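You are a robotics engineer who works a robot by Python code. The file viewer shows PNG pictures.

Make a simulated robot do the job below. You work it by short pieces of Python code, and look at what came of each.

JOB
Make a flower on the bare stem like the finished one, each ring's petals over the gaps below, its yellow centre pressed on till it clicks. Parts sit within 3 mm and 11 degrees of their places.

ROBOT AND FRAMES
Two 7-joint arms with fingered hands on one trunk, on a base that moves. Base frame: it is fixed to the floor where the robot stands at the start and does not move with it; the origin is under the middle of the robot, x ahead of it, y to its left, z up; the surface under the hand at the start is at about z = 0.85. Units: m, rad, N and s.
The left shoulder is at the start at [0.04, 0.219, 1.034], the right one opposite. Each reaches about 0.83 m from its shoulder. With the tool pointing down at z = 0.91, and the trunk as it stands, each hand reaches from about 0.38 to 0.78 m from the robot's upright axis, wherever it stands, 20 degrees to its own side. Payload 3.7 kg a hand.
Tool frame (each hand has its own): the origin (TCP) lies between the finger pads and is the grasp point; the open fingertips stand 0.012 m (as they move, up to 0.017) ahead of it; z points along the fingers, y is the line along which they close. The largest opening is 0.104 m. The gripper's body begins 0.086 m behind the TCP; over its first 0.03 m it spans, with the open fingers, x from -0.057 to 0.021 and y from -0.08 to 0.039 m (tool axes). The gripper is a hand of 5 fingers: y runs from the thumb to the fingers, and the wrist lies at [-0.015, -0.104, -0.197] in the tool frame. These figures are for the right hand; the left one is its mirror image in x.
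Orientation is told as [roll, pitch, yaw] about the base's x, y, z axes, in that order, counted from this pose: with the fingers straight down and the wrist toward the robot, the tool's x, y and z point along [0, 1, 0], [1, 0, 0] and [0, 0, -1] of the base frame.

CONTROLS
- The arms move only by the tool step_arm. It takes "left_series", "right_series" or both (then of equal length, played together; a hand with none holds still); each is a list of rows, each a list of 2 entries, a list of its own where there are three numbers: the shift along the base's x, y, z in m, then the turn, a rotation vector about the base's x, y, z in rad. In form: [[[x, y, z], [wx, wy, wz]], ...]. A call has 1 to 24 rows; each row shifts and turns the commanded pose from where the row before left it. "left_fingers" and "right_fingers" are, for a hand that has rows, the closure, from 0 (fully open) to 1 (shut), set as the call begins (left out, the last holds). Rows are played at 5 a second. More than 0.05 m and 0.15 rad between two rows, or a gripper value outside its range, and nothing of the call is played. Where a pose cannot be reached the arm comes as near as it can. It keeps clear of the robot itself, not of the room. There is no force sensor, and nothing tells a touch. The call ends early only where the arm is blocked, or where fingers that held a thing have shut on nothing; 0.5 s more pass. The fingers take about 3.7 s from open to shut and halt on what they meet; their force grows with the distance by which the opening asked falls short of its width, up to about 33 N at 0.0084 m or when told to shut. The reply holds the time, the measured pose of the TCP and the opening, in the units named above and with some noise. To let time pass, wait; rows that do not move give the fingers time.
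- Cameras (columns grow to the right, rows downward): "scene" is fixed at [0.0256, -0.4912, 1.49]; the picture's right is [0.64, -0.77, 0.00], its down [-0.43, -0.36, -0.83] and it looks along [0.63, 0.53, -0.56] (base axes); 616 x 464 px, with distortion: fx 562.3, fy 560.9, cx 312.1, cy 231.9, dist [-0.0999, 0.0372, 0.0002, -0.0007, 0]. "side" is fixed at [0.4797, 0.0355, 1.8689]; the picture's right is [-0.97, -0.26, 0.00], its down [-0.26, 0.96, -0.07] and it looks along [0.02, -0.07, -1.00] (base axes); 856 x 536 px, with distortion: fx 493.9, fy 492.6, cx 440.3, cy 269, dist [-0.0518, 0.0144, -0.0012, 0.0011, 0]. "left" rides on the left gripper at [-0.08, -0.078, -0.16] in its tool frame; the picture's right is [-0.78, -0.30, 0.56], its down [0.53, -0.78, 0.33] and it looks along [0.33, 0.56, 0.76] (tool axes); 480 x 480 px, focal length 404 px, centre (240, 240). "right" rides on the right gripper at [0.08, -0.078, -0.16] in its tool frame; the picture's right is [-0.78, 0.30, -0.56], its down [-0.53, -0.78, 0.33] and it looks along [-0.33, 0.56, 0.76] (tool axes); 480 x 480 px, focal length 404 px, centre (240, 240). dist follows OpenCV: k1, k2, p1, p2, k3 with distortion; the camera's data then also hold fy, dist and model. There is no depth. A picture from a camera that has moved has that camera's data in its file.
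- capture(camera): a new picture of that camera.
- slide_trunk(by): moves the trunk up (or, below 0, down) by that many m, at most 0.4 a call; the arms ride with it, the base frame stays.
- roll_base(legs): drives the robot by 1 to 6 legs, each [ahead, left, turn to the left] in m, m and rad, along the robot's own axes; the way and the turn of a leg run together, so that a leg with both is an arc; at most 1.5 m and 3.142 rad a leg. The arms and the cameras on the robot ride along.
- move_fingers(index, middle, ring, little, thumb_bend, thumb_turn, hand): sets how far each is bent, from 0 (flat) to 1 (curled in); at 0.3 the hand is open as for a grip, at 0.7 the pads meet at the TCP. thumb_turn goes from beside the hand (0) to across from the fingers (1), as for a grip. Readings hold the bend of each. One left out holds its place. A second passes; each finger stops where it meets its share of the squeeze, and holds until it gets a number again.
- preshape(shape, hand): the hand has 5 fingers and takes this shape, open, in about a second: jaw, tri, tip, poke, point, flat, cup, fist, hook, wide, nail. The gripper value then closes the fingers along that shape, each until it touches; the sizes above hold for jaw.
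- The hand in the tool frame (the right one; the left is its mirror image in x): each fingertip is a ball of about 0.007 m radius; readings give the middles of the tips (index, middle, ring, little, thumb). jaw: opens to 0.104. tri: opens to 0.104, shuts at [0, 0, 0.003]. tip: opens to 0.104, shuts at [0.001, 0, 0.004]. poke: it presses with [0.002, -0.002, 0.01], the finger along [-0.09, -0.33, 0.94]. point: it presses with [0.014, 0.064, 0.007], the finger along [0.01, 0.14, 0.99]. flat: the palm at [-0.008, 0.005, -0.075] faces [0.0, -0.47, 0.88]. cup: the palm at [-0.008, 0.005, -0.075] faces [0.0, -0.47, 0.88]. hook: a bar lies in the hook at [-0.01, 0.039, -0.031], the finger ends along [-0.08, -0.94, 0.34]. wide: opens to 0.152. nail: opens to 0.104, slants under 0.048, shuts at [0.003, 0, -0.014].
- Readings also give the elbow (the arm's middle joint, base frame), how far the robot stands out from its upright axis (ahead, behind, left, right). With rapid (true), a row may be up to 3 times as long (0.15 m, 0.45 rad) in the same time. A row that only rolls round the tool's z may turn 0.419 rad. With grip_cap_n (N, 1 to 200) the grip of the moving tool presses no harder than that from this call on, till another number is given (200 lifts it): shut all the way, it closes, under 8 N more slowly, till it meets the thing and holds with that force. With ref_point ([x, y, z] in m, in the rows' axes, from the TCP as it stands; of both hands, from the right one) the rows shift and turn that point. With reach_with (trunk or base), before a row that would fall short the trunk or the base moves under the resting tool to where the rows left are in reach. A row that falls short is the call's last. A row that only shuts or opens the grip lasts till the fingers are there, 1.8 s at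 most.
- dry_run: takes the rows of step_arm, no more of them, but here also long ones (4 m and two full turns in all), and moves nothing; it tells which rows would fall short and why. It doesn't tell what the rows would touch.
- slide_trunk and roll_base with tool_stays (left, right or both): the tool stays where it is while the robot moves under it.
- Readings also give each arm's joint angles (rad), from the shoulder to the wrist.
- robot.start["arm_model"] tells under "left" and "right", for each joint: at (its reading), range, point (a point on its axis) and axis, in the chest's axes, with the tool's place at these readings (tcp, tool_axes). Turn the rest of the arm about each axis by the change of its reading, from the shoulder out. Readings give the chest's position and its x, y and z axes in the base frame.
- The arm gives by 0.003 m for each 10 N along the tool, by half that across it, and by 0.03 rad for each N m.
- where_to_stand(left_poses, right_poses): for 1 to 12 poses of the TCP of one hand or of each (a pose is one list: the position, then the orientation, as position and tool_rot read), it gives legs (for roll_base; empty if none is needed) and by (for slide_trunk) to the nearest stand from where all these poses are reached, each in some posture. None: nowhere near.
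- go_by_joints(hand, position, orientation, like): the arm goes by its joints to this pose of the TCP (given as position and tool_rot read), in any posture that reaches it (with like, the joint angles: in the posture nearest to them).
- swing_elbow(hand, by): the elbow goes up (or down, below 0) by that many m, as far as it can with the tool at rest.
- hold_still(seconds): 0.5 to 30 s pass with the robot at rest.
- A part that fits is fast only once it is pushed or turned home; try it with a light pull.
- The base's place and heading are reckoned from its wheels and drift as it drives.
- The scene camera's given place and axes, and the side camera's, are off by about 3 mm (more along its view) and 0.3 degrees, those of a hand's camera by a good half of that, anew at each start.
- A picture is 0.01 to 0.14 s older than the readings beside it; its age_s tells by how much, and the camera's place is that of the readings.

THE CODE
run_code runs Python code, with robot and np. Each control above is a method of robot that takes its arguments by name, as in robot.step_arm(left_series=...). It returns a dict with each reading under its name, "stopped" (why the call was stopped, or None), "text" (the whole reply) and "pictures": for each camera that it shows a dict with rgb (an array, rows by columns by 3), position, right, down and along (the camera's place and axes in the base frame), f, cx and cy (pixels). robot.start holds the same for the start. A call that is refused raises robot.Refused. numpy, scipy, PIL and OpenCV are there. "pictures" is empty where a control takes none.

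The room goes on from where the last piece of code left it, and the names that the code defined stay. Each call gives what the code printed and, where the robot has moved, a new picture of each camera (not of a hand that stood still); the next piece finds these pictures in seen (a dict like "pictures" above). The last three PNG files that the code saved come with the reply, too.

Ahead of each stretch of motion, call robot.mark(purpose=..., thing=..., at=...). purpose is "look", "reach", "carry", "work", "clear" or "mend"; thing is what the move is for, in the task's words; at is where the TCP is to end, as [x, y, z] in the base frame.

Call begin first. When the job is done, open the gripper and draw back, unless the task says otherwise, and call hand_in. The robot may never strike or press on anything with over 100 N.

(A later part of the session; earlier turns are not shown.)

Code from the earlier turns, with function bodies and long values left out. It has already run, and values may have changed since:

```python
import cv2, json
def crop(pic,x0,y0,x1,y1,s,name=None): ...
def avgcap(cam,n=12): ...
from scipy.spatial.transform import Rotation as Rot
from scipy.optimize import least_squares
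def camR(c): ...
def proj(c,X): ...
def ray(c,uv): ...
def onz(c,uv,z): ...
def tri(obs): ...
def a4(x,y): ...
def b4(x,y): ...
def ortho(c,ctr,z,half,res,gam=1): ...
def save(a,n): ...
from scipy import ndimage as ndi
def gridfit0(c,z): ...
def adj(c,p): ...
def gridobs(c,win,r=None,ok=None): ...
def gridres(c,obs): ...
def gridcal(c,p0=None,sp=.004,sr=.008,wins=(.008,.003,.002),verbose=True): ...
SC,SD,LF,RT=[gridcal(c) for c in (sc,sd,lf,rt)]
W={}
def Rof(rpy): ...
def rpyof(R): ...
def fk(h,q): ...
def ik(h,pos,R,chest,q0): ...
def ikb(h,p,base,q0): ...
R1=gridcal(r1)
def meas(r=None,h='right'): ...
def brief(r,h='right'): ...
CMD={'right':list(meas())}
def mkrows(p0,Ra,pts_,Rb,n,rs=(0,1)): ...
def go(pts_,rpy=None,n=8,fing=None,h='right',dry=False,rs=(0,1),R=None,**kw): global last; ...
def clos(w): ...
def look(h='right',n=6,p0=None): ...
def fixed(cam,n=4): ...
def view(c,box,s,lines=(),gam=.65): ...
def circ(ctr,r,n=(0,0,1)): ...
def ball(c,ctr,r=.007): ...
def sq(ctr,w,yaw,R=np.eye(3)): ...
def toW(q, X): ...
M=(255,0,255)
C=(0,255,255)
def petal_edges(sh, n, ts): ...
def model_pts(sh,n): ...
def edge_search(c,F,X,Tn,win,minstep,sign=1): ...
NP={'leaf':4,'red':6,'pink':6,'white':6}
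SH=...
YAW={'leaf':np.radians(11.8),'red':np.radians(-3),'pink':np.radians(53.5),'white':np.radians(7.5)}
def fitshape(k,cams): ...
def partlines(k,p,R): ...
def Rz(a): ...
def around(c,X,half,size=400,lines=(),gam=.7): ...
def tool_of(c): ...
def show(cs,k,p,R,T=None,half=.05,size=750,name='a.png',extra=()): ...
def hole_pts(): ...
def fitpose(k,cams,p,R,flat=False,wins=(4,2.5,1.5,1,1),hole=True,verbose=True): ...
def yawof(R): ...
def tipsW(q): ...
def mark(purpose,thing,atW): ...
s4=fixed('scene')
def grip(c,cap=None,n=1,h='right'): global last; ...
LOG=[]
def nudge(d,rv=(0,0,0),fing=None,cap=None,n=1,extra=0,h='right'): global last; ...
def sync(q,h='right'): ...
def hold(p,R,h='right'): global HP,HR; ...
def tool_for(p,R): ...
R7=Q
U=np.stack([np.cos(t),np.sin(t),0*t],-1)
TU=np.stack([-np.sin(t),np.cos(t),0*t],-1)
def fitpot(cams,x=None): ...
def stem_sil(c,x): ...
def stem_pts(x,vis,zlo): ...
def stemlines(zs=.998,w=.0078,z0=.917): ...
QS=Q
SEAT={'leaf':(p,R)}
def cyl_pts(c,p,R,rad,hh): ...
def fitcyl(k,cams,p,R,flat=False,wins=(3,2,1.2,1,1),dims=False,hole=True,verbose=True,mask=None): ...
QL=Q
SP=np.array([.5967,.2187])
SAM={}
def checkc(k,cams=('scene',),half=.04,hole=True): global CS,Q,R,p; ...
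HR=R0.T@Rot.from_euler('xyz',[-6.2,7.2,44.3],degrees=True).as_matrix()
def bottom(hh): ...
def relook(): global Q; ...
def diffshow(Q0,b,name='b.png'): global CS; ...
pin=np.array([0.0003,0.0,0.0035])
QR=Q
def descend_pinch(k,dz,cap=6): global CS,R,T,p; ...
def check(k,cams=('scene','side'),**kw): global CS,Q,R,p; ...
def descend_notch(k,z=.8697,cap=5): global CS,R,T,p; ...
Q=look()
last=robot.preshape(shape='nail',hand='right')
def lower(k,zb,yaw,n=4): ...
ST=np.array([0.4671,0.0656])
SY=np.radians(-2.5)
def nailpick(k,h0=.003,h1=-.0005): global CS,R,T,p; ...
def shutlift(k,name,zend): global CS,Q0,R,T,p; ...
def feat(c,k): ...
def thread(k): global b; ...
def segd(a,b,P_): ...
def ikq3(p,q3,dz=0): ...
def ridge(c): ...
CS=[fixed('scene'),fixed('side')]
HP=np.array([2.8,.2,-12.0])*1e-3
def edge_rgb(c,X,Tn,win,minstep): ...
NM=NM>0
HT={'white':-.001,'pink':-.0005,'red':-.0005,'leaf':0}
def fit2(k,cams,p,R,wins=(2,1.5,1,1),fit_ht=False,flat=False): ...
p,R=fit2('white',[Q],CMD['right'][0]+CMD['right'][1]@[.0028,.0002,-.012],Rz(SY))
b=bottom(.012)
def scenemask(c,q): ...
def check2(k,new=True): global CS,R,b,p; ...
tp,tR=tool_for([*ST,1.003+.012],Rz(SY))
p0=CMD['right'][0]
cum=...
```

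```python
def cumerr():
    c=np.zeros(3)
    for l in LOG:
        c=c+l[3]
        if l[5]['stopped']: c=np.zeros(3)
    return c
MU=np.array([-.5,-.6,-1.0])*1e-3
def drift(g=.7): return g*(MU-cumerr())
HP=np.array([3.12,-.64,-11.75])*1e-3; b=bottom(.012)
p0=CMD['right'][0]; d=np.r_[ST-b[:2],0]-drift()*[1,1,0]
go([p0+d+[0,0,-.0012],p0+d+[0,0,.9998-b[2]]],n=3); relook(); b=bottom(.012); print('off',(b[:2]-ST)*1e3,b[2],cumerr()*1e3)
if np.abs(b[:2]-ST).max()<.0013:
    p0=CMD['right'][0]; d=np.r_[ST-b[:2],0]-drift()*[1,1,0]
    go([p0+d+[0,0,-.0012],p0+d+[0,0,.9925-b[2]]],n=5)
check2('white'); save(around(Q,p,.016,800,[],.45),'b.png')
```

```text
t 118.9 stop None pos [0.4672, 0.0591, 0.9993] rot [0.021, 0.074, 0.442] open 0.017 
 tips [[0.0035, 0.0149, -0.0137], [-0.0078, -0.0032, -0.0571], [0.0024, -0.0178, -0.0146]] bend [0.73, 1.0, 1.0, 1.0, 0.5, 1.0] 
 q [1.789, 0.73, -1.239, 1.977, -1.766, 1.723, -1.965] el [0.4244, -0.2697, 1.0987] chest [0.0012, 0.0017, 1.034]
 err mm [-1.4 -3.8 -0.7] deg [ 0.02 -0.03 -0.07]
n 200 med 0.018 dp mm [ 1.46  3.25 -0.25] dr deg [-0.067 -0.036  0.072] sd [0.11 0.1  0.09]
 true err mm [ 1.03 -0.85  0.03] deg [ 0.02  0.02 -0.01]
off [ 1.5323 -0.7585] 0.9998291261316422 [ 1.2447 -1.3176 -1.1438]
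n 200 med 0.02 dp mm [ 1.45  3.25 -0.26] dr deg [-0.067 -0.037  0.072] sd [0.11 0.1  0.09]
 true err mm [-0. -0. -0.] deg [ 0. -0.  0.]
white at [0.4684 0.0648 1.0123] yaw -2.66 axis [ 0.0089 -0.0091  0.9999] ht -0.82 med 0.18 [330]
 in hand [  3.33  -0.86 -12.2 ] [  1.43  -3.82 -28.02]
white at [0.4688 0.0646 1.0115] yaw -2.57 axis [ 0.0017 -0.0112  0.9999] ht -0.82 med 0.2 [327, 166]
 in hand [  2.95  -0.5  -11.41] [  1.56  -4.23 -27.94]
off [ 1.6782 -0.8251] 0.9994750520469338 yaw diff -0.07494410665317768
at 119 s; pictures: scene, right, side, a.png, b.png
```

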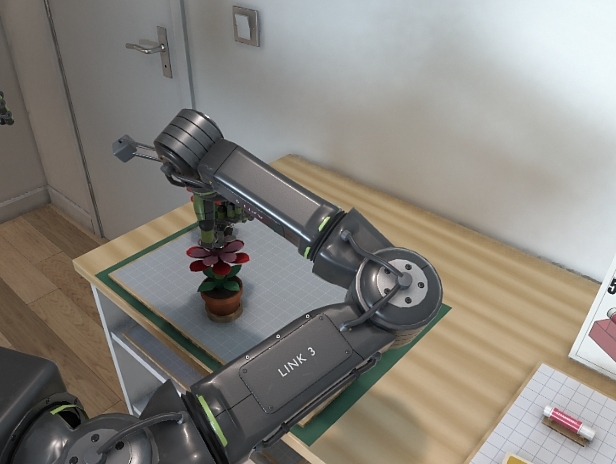

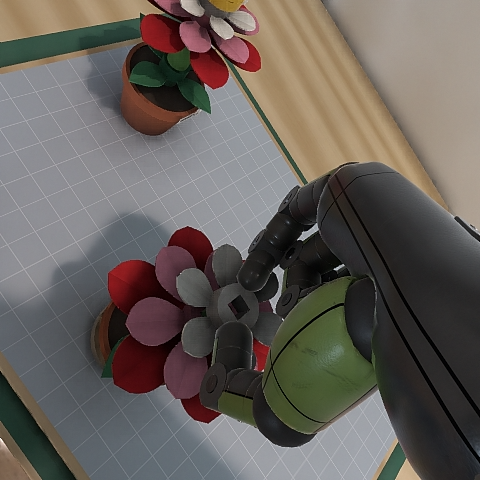

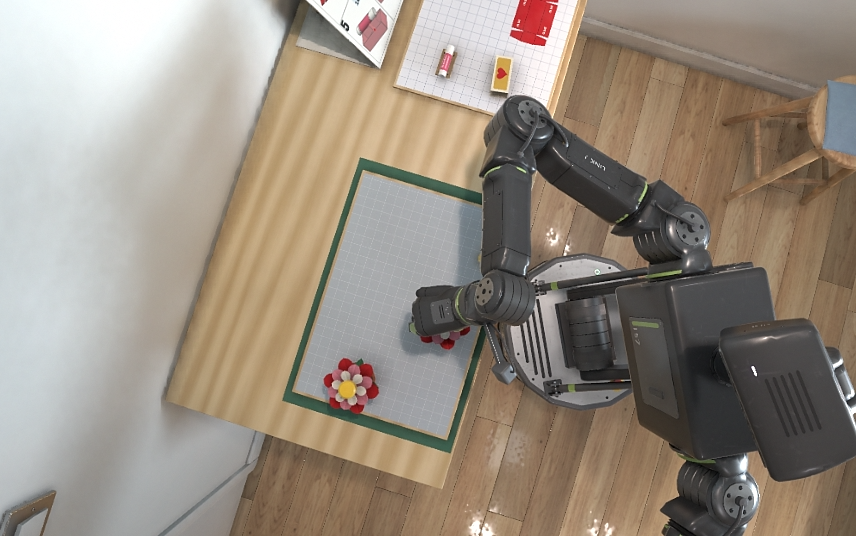

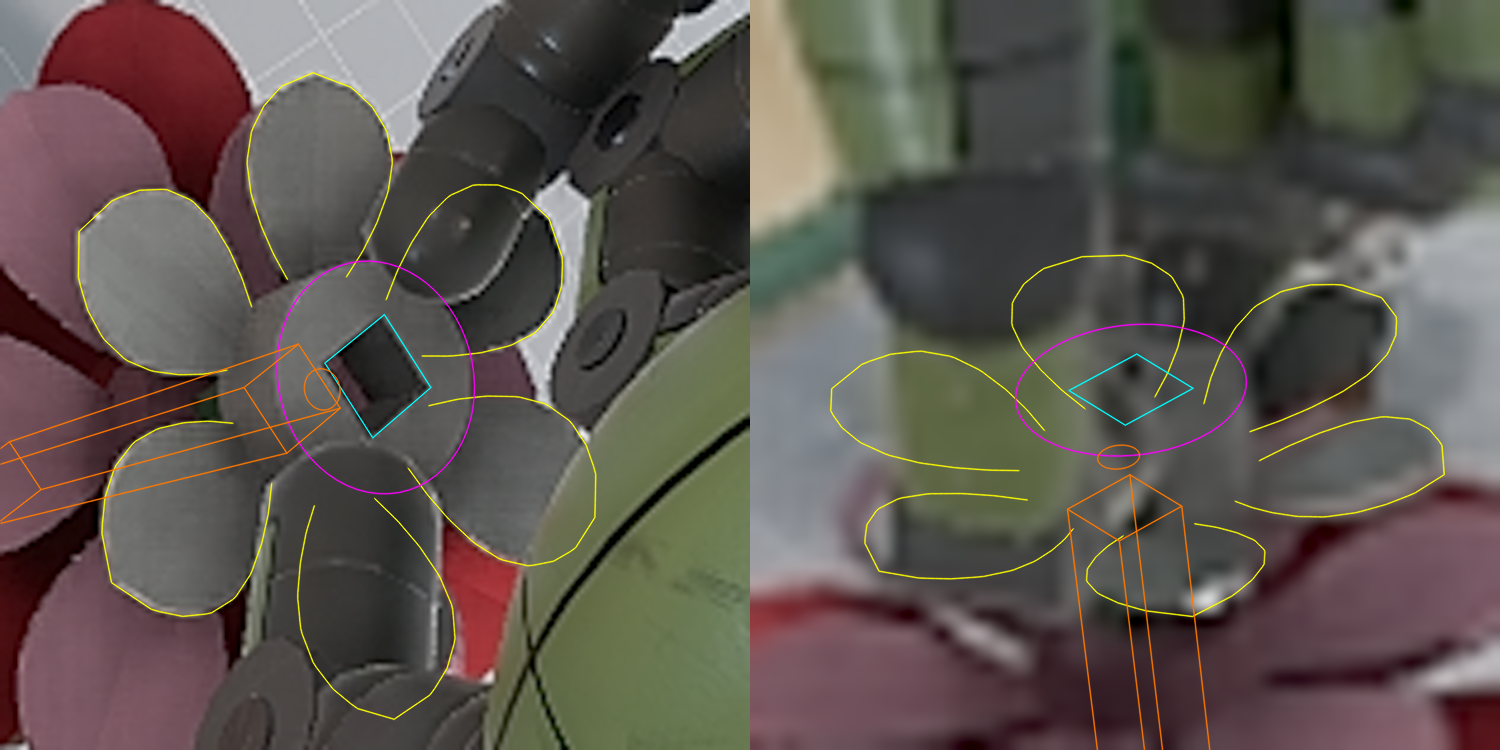

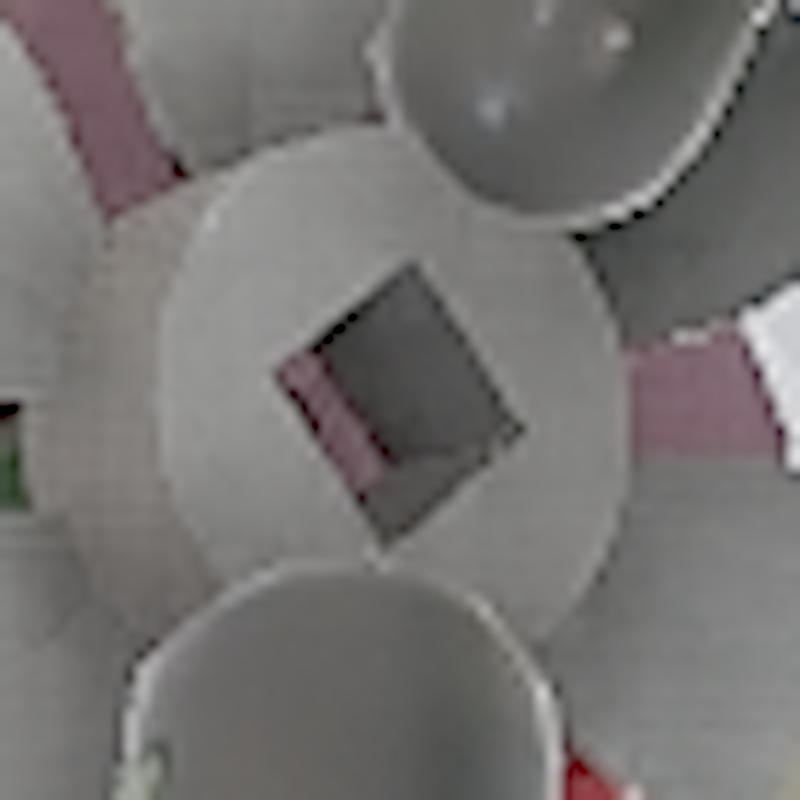

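```python
HP=np.array([3.1,-.62,-11.7])*1e-3; b=bottom(.012)
nudge(np.r_[ST-b[:2],-.0005]-drift(.3)*[1,1,0]); relook(); b=bottom(.012); print('off',(b[:2]-ST)*1e3,b[2],cumerr()*1e3)
if np.abs(b[:2]-ST).max()<.0011:
    p0=CMD['right'][0]; d=np.r_[ST-b[:2],0]-drift(.3)*[1,1,0]
    go([p0+d+[0,0,-.001],p0+d+[0,0,.9925-b[2]]],n=5)
check2('white'); save(around(Q,p,.016,800,[],.45),'b.png')
```

```text
t 119.4 stop None pos [0.4677, 0.0598, 0.9983] rot [0.021, 0.074, 0.442] open 0.017 
 tips [[0.0035, 0.0149, -0.0137], [-0.0078, -0.0032, -0.0571], [0.0024, -0.0178, -0.0146]] bend [0.73, 1.0, 1.0, 1.0, 0.5, 1.0] 
 q [1.787, 0.728, -1.241, 1.983, -1.766, 1.724, -1.96] el [0.4251, -0.2697, 1.0946] chest [0.0011, 0.0017, 1.034]
n 199 med 0.019 dp mm [0.74 2.28 0.4 ] dr deg [-0.02  -0.013  0.011] sd [0.1  0.11 0.08]
 true err mm [-0.39 -0.32 -0.63] deg [ 0.   -0.01 -0.01]
off [ 0.132  -0.5307] 0.9986418378266915 [ 0.8517 -1.6339 -1.7795]
t 120.5 stop None pos [0.4674, 0.061, 0.992] rot [0.021, 0.074, 0.442] open 0.017 
 tips [[0.0035, 0.0149, -0.0137], [-0.0078, -0.0032, -0.0571], [0.0024, -0.0178, -0.0146]] bend [0.73, 1.0, 1.0, 1.0, 0.5, 1.0] 
 q [1.778, 0.728, -1.246, 1.991, -1.775, 1.717, -1.951] el [0.4269, -0.2676, 1.092] chest [0.0011, 0.0016, 1.034]
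 err mm [-1.1 -1.5 -0.7] deg [-0.   -0.04 -0.04]
n 200 med 0.019 dp mm [0.91 2.46 1.04] dr deg [ 0.031 -0.012 -0.001] sd [0.1  0.1  0.08]
 true err mm [-1.22  1.02  1.28] deg [-0.02  0.01  0.01]
white at [0.466  0.0663 1.0063] yaw -2.49 axis [0.0028 0.0145 0.9999] ht -0.82 med 0.2 [338]
 in hand [  3.37  -0.85 -12.22] [  0.11  -4.24 -27.86]
white at [0.4663 0.0662 1.0058] yaw -2.32 axis [-0.005   0.011   0.9999] ht -0.82 med 0.28 [340, 190]
 in hand [  3.11  -0.59 -11.69] [  0.32  -4.67 -27.69]
off [-0.7151  0.4757] 0.9937708825641708 yaw diff 0.18421605556361315
at 121 s; pictures: scene, right, side, a.png, b.png
```

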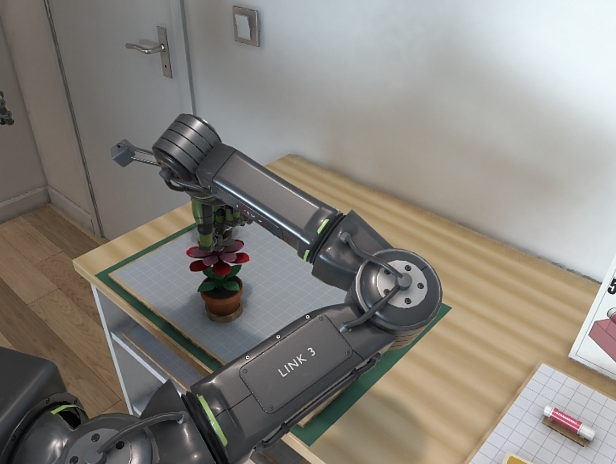

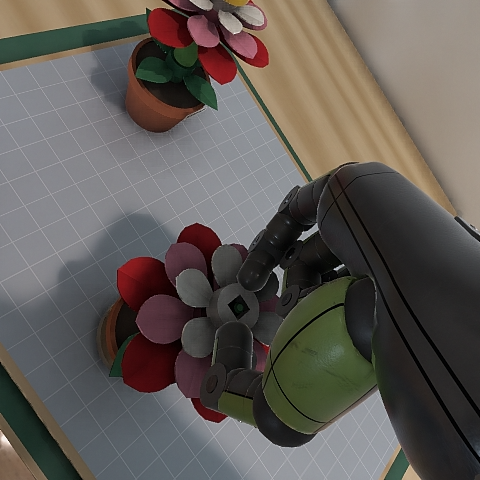

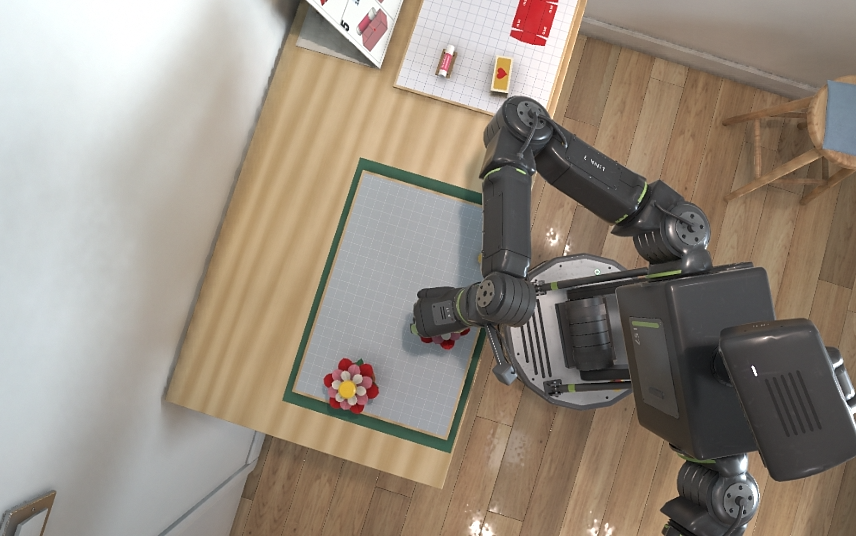

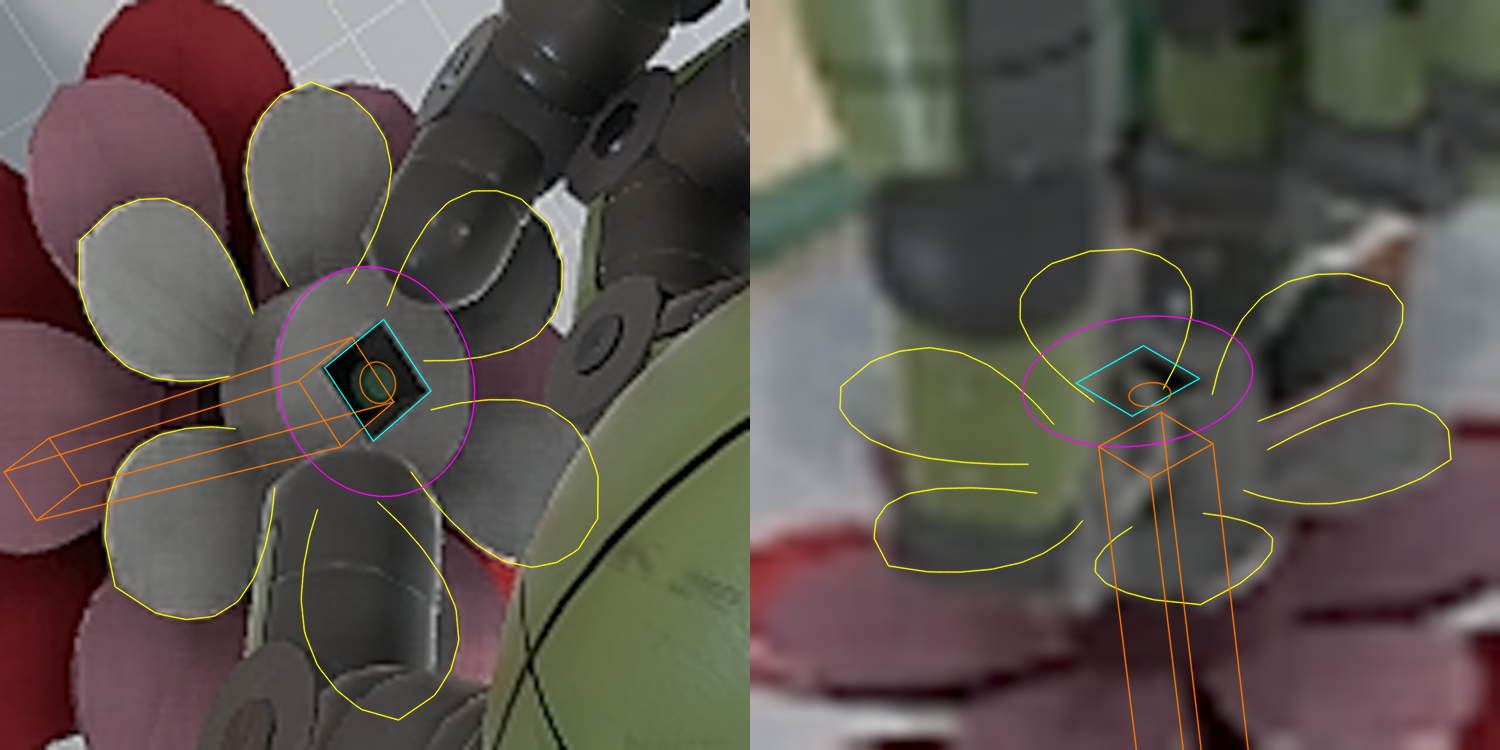

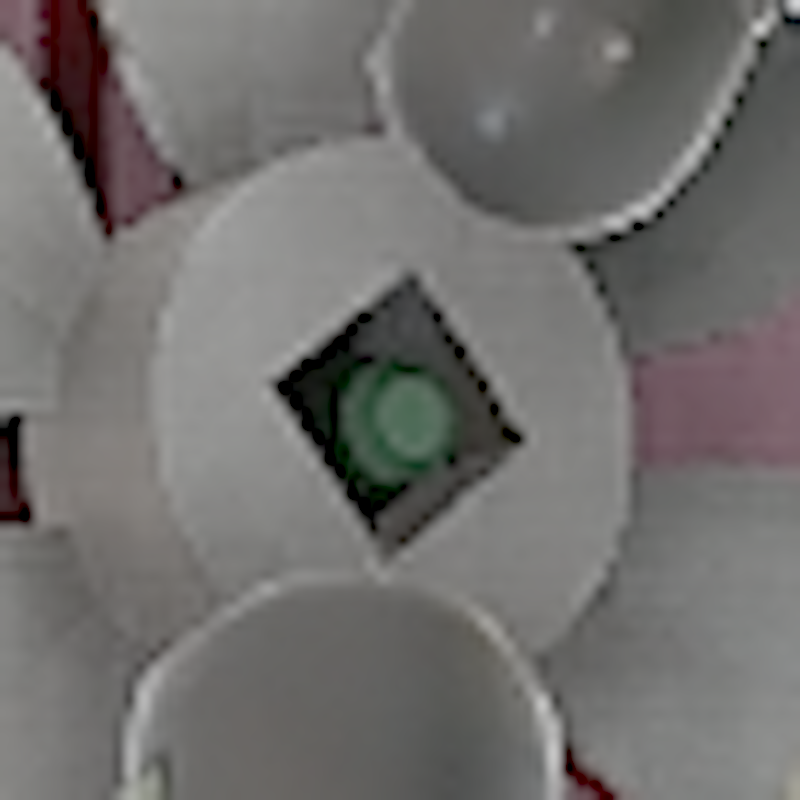

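```python
p0=CMD['right'][0]
go([p0+[.0006,-.0004,-.0015],p0+[.0006,-.0004,-.0052]],n=4); check2('white')
if last['stopped'] is None and p[2]<1.0028:
    mark('clear','white petal ring',[*ST,1.02])
    grip(clos(.036)); relook(); CS=[Q,fixed('scene')]
    p,R=fit2('white',CS,np.array([*ST,.9992]),Rz(SY)); SEAT['white']=(p,R)
    show(CS,'white',p,R,half=.05,name='b.png')
    SAM['white']=fitpose('white',[R7,QS,LF,SC,SD,R1],*SAM['white'],hole=False)
```

```text
t 121.6 stop None pos [0.4666, 0.0592, 0.9884] rot [0.021, 0.074, 0.442] open 0.0169 
 tips [[0.0035, 0.0149, -0.0137], [-0.0078, -0.0032, -0.0571], [0.0024, -0.0178, -0.0146]] bend [0.73, 1.0, 1.0, 1.0, 0.5, 1.0] 
 q [1.768, 0.738, -1.25, 2.002, -1.785, 1.709, -1.951] el [0.4239, -0.2702, 1.0915] chest [0.0011, 0.0018, 1.034]
 err mm [-1.3 -3.9 -0.4] deg [ 0.02 -0.05 -0.06]
n 187 med 0.021 dp mm [0.94 3.02 0.24] dr deg [-0.019 -0.055  0.024] sd [0.1  0.1  0.09]
 true err mm [ 0.77 -1.19 -0.44] deg [ 0.02 -0.05  0.  ]
white at [0.4675 0.0647 1.0006] yaw -2.51 axis [ 0.0057 -0.0081  1.    ] ht -0.82 med 0.19 [331]
 in hand [  3.28  -0.78 -12.11] [  1.38  -3.97 -27.88]
white at [0.4678 0.0645 0.9999] yaw -2.41 axis [-0.0016 -0.0134  0.9999] ht -0.82 med 0.24 [329, 195]
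 in hand [  2.95  -0.49 -11.43] [  1.69  -4.37 -27.78]
off [ 0.7427 -0.9276] 0.9878699404916749 yaw diff 0.09463641459155292
t 122.9 stop None pos [0.4667, 0.0591, 0.9885] rot [0.021, 0.074, 0.442] open 0.0361 
 tips [[0.0016, 0.0253, -0.014], [-0.0084, -0.0039, -0.0469], [0.0011, -0.0261, -0.0151]] bend [0.67, 0.93, 0.96, 0.97, 0.46, 1.0] 
 q [1.768, 0.738, -1.25, 2.002, -1.785, 1.709, -1.951] el [0.4268, -0.269, 1.0865] chest [0.0011, 0.0017, 1.034]
n 185 med 0.02 dp mm [1.02 3.11 0.3 ] dr deg [-0.02  -0.056  0.025] sd [0.1  0.1  0.09]
 true err mm [ 0.06 -0.08  0.04] deg [ 0.01  0.01 -0.  ]
white at [0.4676 0.0654 0.9991] yaw -3.49 axis [0.0436 0.0154 0.9989] ht -0.82 med 0.23 [453, 346]
white at [0.5964 0.2191 0.9996] rpy deg [ 0.8  -0.78  1.01] axis [-0.0136 -0.014   0.9998] med 0.17 [325, 330, 326, 343, 394, 361]
at 123 s; pictures: scene, right, side, a.png, b.png
```

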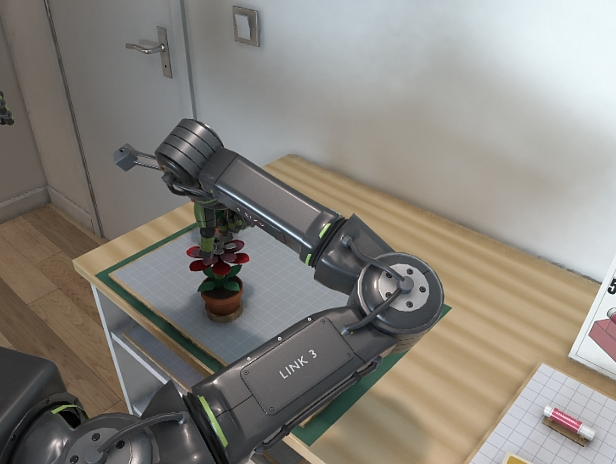

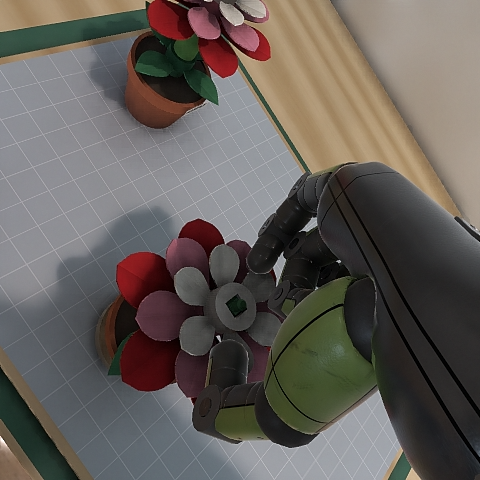

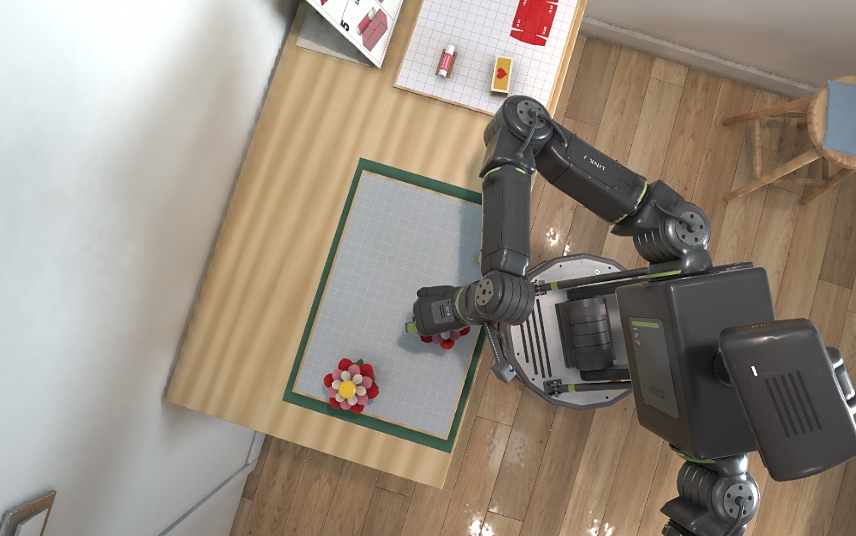

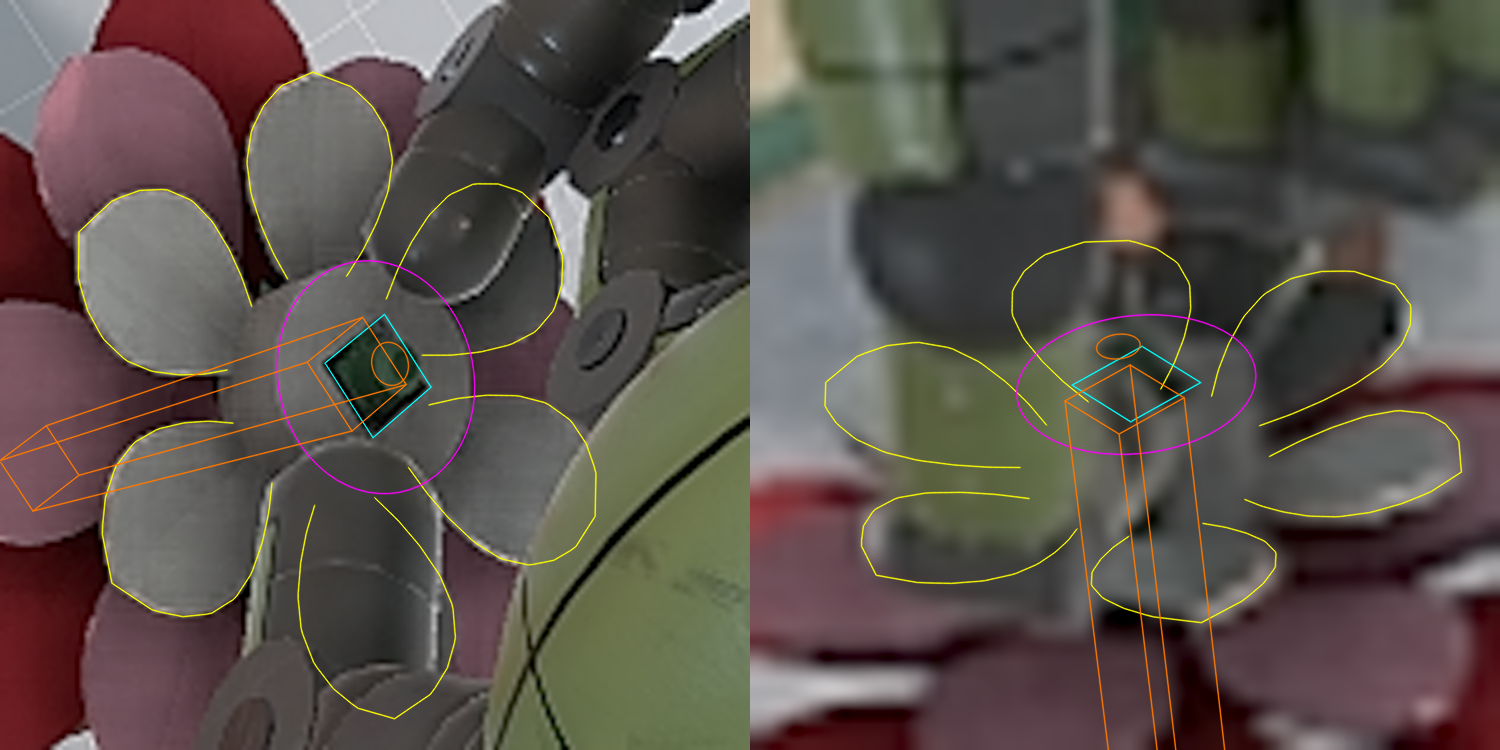

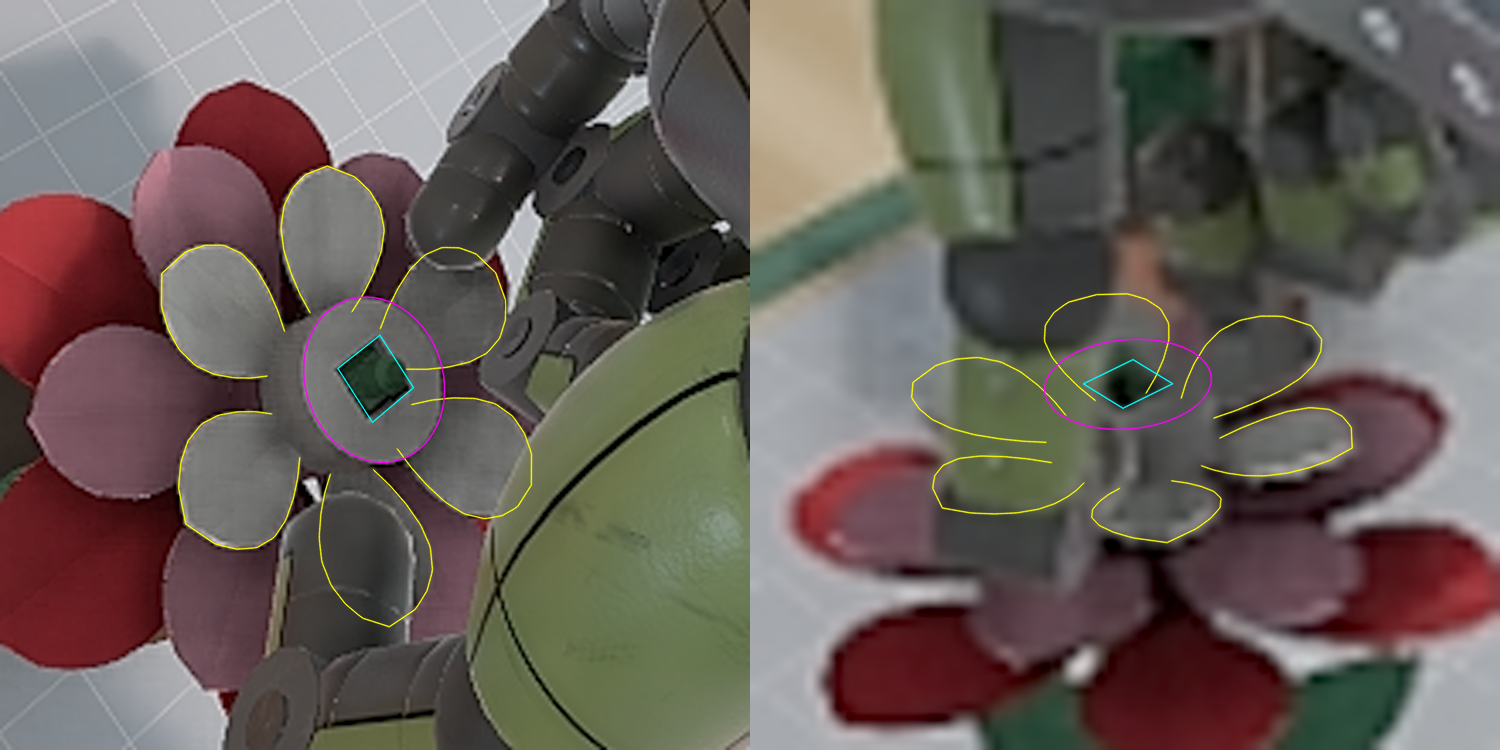

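```python
QW=Q
from scipy.spatial import ConvexHull
CAPD=np.array([.015,.0125,.0025,.014])  # radius, top radius, chamfer height, height
def cap_pts(D): return np.vstack([U*D[1],U*D[0]-[0,0,D[2]],U*D[0]-[0,0,D[3]]])
def cap_sil(c,p,R,D,n=100):
    X=cap_pts(D); uv=proj(c,X@R.T+p); hv=ConvexHull(uv).vertices[::-1]; hv=np.r_[hv,hv[0]]
    s=np.r_[0,np.cumsum(np.linalg.norm(np.diff(uv[hv],axis=0),axis=1))]; t=(np.arange(n)+.5)/n*s[-1]; i=np.searchsorted(s,t)-1
    return hv[i],hv[i+1],((t-s[i])/(s[i+1]-s[i]))[:,None]
def fitcap(cams,p,R,mode='free',dims=False,wins=(3,2,1.2,1,1)):
    global CAPD
    x=np.zeros(10); Fs=[feat(c,'cap')/(c['rgb'][...,0]+25)*100 for c in cams]
    def pose(x): return p+x[:3]+([0,0,x[9]] if mode=='mat' else 0),Rot.from_rotvec(x[3:6]).as_matrix()@R,CAPD+x[6:]
    pri=np.r_[{'free':[.005,.005,.005,.2,.2,1e-5],'mat':[.01,.01,1e-6,1e-5,1e-5,1e-5],'up':[.01,.01,.01,1e-5,1e-5,1e-5]}[mode],[.002 if dims else 1e-7]*4]
    def XS(x,a,b_,w):
        pp,RR,D=pose(x); X=cap_pts(D)@RR.T+pp; return X[a]*(1-w)+X[b_]*w,X[b_]-X[a]
    for win in wins:
        ob=[]
        for c,F in zip(cams,Fs):
            sl=cap_sil(c,*pose(x)); sc_=c['f']/np.linalg.norm(p-c['position'])*1e-3
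            e,nr,ok=edge_search(c,F,*XS(x,*sl),max(1,win*min(sc_,1.5)),8)
            if 'mask' in c: ok&=~c['mask'][np.clip(e[:,1].astype(int),0,F.shape[0]-1),np.clip(e[:,0].astype(int),0,F.shape[1]-1)]
            ob.append((c,sl,e,nr,ok))
        s=least_squares(lambda x:np.r_[np.concatenate([((proj(c,XS(x,*sl)[0])-e)*nr).sum(1)[ok] for c,sl,e,nr,ok in ob])/(.25*win),x/pri],x,loss='soft_l1' if win>2 else 'cauchy',x_scale=np.minimum(pri,.05)); x=s.x
    pp,RR,D=pose(x)
    if dims: CAPD=D
    print('cap top',pp,'axis',RR[:,2],'dims',(D*1e3).round(1),'med',(np.median(abs(s.fun))*.25).round(2),[int(o[4].sum()) for o in ob]); return pp,RR
def caplines(p,R): return [(circ(p,CAPD[1],R[:,2]),M),(circ(p-R[:,2]*CAPD[2],CAPD[0],R[:,2]),C),(circ(p-R[:,2]*CAPD[3],CAPD[0],R[:,2]),C)]
pc,_=fitcap([SC,SD,QR,s4],np.r_[W['cap'][:2],.872],np.eye(3),'mat',True)
ps,_=fitcap([SC,SD,LF,R1,R7,QS],np.r_[SP,1.0124],np.eye(3),'up',True)
pc,_=fitcap([SC,SD,QR,s4],pc,np.eye(3),'up')
W['cap']=pc; SAM['cap']=ps
save(np.vstack([np.hstack([around(c,P_,.028,500,caplines(P_,np.eye(3))) for c in cs]) for P_,cs in ((pc,(SC,SD,QR)),(ps,(SC,LF,QS)))]),'a.png')
```

```text
cap top [ 0.4138 -0.0775  0.873 ] axis [0. 0. 1.] dims [15.2 12.5  1.5 15. ] med 0.21 [100, 96, 43, 67]
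cap top [0.5964 0.2193 1.0159] axis [ 0. -0.  1.] dims [14.9 12.1  3.4 17.1] med 0.2 [100, 97, 94, 97, 88, 99]
cap top [ 0.4138 -0.0778  0.876 ] axis [0. 0. 1.] dims [14.9 12.1  3.4 17.1] med 0.27 [100, 100, 43, 71]
at 123 s; pictures: a.png
```

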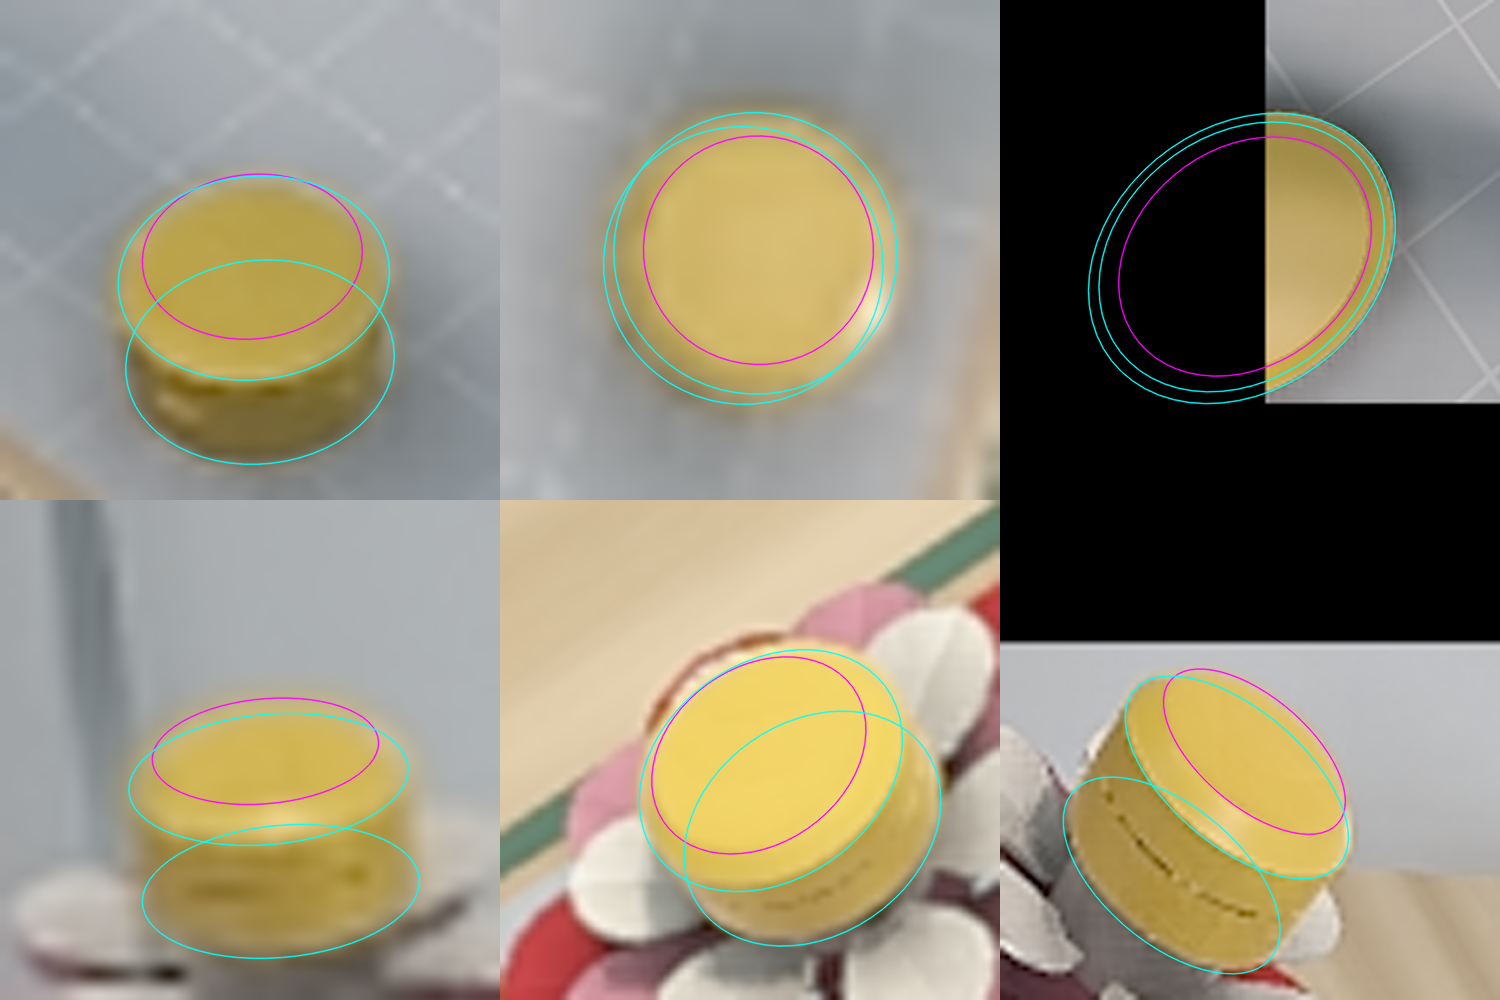

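```python
W['cap']=np.array([.4138,-.0777,.8753])
p0=CMD['right'][0]
Rg=Rof([.02,0,.92]); tgt=W['cap']-Rg@pin; tgt[2]=.8705
p1=p0+[-.004,-.012,.036]
path=[[.44,-.02,1.02],[.418,-.07,.96],tgt+[0,0,.024]]
rows=mkrows(*CMD['right'],[p1]+path+[tgt],Rg,16,(.15,.7)); d=robot.dry_run(right_series=rows); print(d['text'])
if d['text'].startswith('every row'):
    go([p0+[0,-.001,.018],p1],n=4)
    mark('reach','yellow centre',tgt)
    last=robot.preshape(shape='tip',hand='right')
    go(path,R=Rg,n=14,rs=(.05,.8),fing=clos(.044)); relook()
    CS=[Q,fixed('scene'),fixed('side')]; T=tipsW(Q)
    p,R=fitcap(CS[:1]+[SC,SD],W['cap'],np.eye(3),'up'); print((T[0]+T[4])/2-p)
    save(np.hstack([around(c,p,.045,750,caplines(p,R)) for c in CS[:2]]),'a.png')
    save(np.hstack([around(c,np.array([*ST,.98]),.07,750) for c in CS[1:]]),'b.png')
```

```text
every row is in reach
right fingertips at the last pose, as now bent (base frame): [[0.426, -0.059, 0.884], [0.416, -0.088, 0.917], [0.428, -0.101, 0.926], [0.436, -0.109, 0.933], [0.395, -0.099, 0.885]]
t 124.5 stop None pos [0.4633, 0.047, 1.0235] rot [0.021, 0.074, 0.442] open 0.0363 
 tips [[0.001, 0.0258, -0.0136], [-0.0084, -0.0039, -0.0469], [0.0011, -0.0261, -0.0151]] bend [0.66, 0.93, 0.95, 0.96, 0.46, 1.0] 
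 q [1.834, 0.74, -1.204, 1.965, -1.712, 1.768, -1.984] el [0.4211, -0.2728, 1.1073] chest [0.0011, 0.0017, 1.034]
 err mm [-1.4 -2.8 -0.9] deg [-0.01 -0.01 -0.06]
t 128.7 stop None pos [0.4102, -0.082, 0.895] rot [0.025, 0.005, 0.916] open 0.0447 
 tips [[-0.0002, 0.0292, 0.004], [-0.0092, -0.0041, -0.0471], [-0.0001, -0.0295, 0.003]] bend [0.53, 0.93, 0.95, 0.96, 0.53, 1.0] 
 q [1.4, 1.492, -1.133, 2.45, -1.651, 1.168, -2.63] el [0.2926, -0.4538, 1.035] chest [0.0011, -0.0005, 1.0334]
 err mm [-3.9 -4.1  0.5] deg [-0.05  0.4  -0.23]
n 138 med 0.032 dp mm [1.83 2.56 0.48] dr deg [ 0.003 -0.048  0.106] sd [0.05 0.09 0.06]
 true err mm [-0.94 -1.49 -0.2 ] deg [ 0.09  0.33 -0.08]
cap top [ 0.4133 -0.0778  0.8765] axis [ 0. -0.  1.] dims [14.9 12.1  3.4 17.1] med 0.21 [85, 100, 94]
[-0.0002 -0.0018  0.0143]
at 129 s; pictures: scene, right, side, a.png, b.png
```

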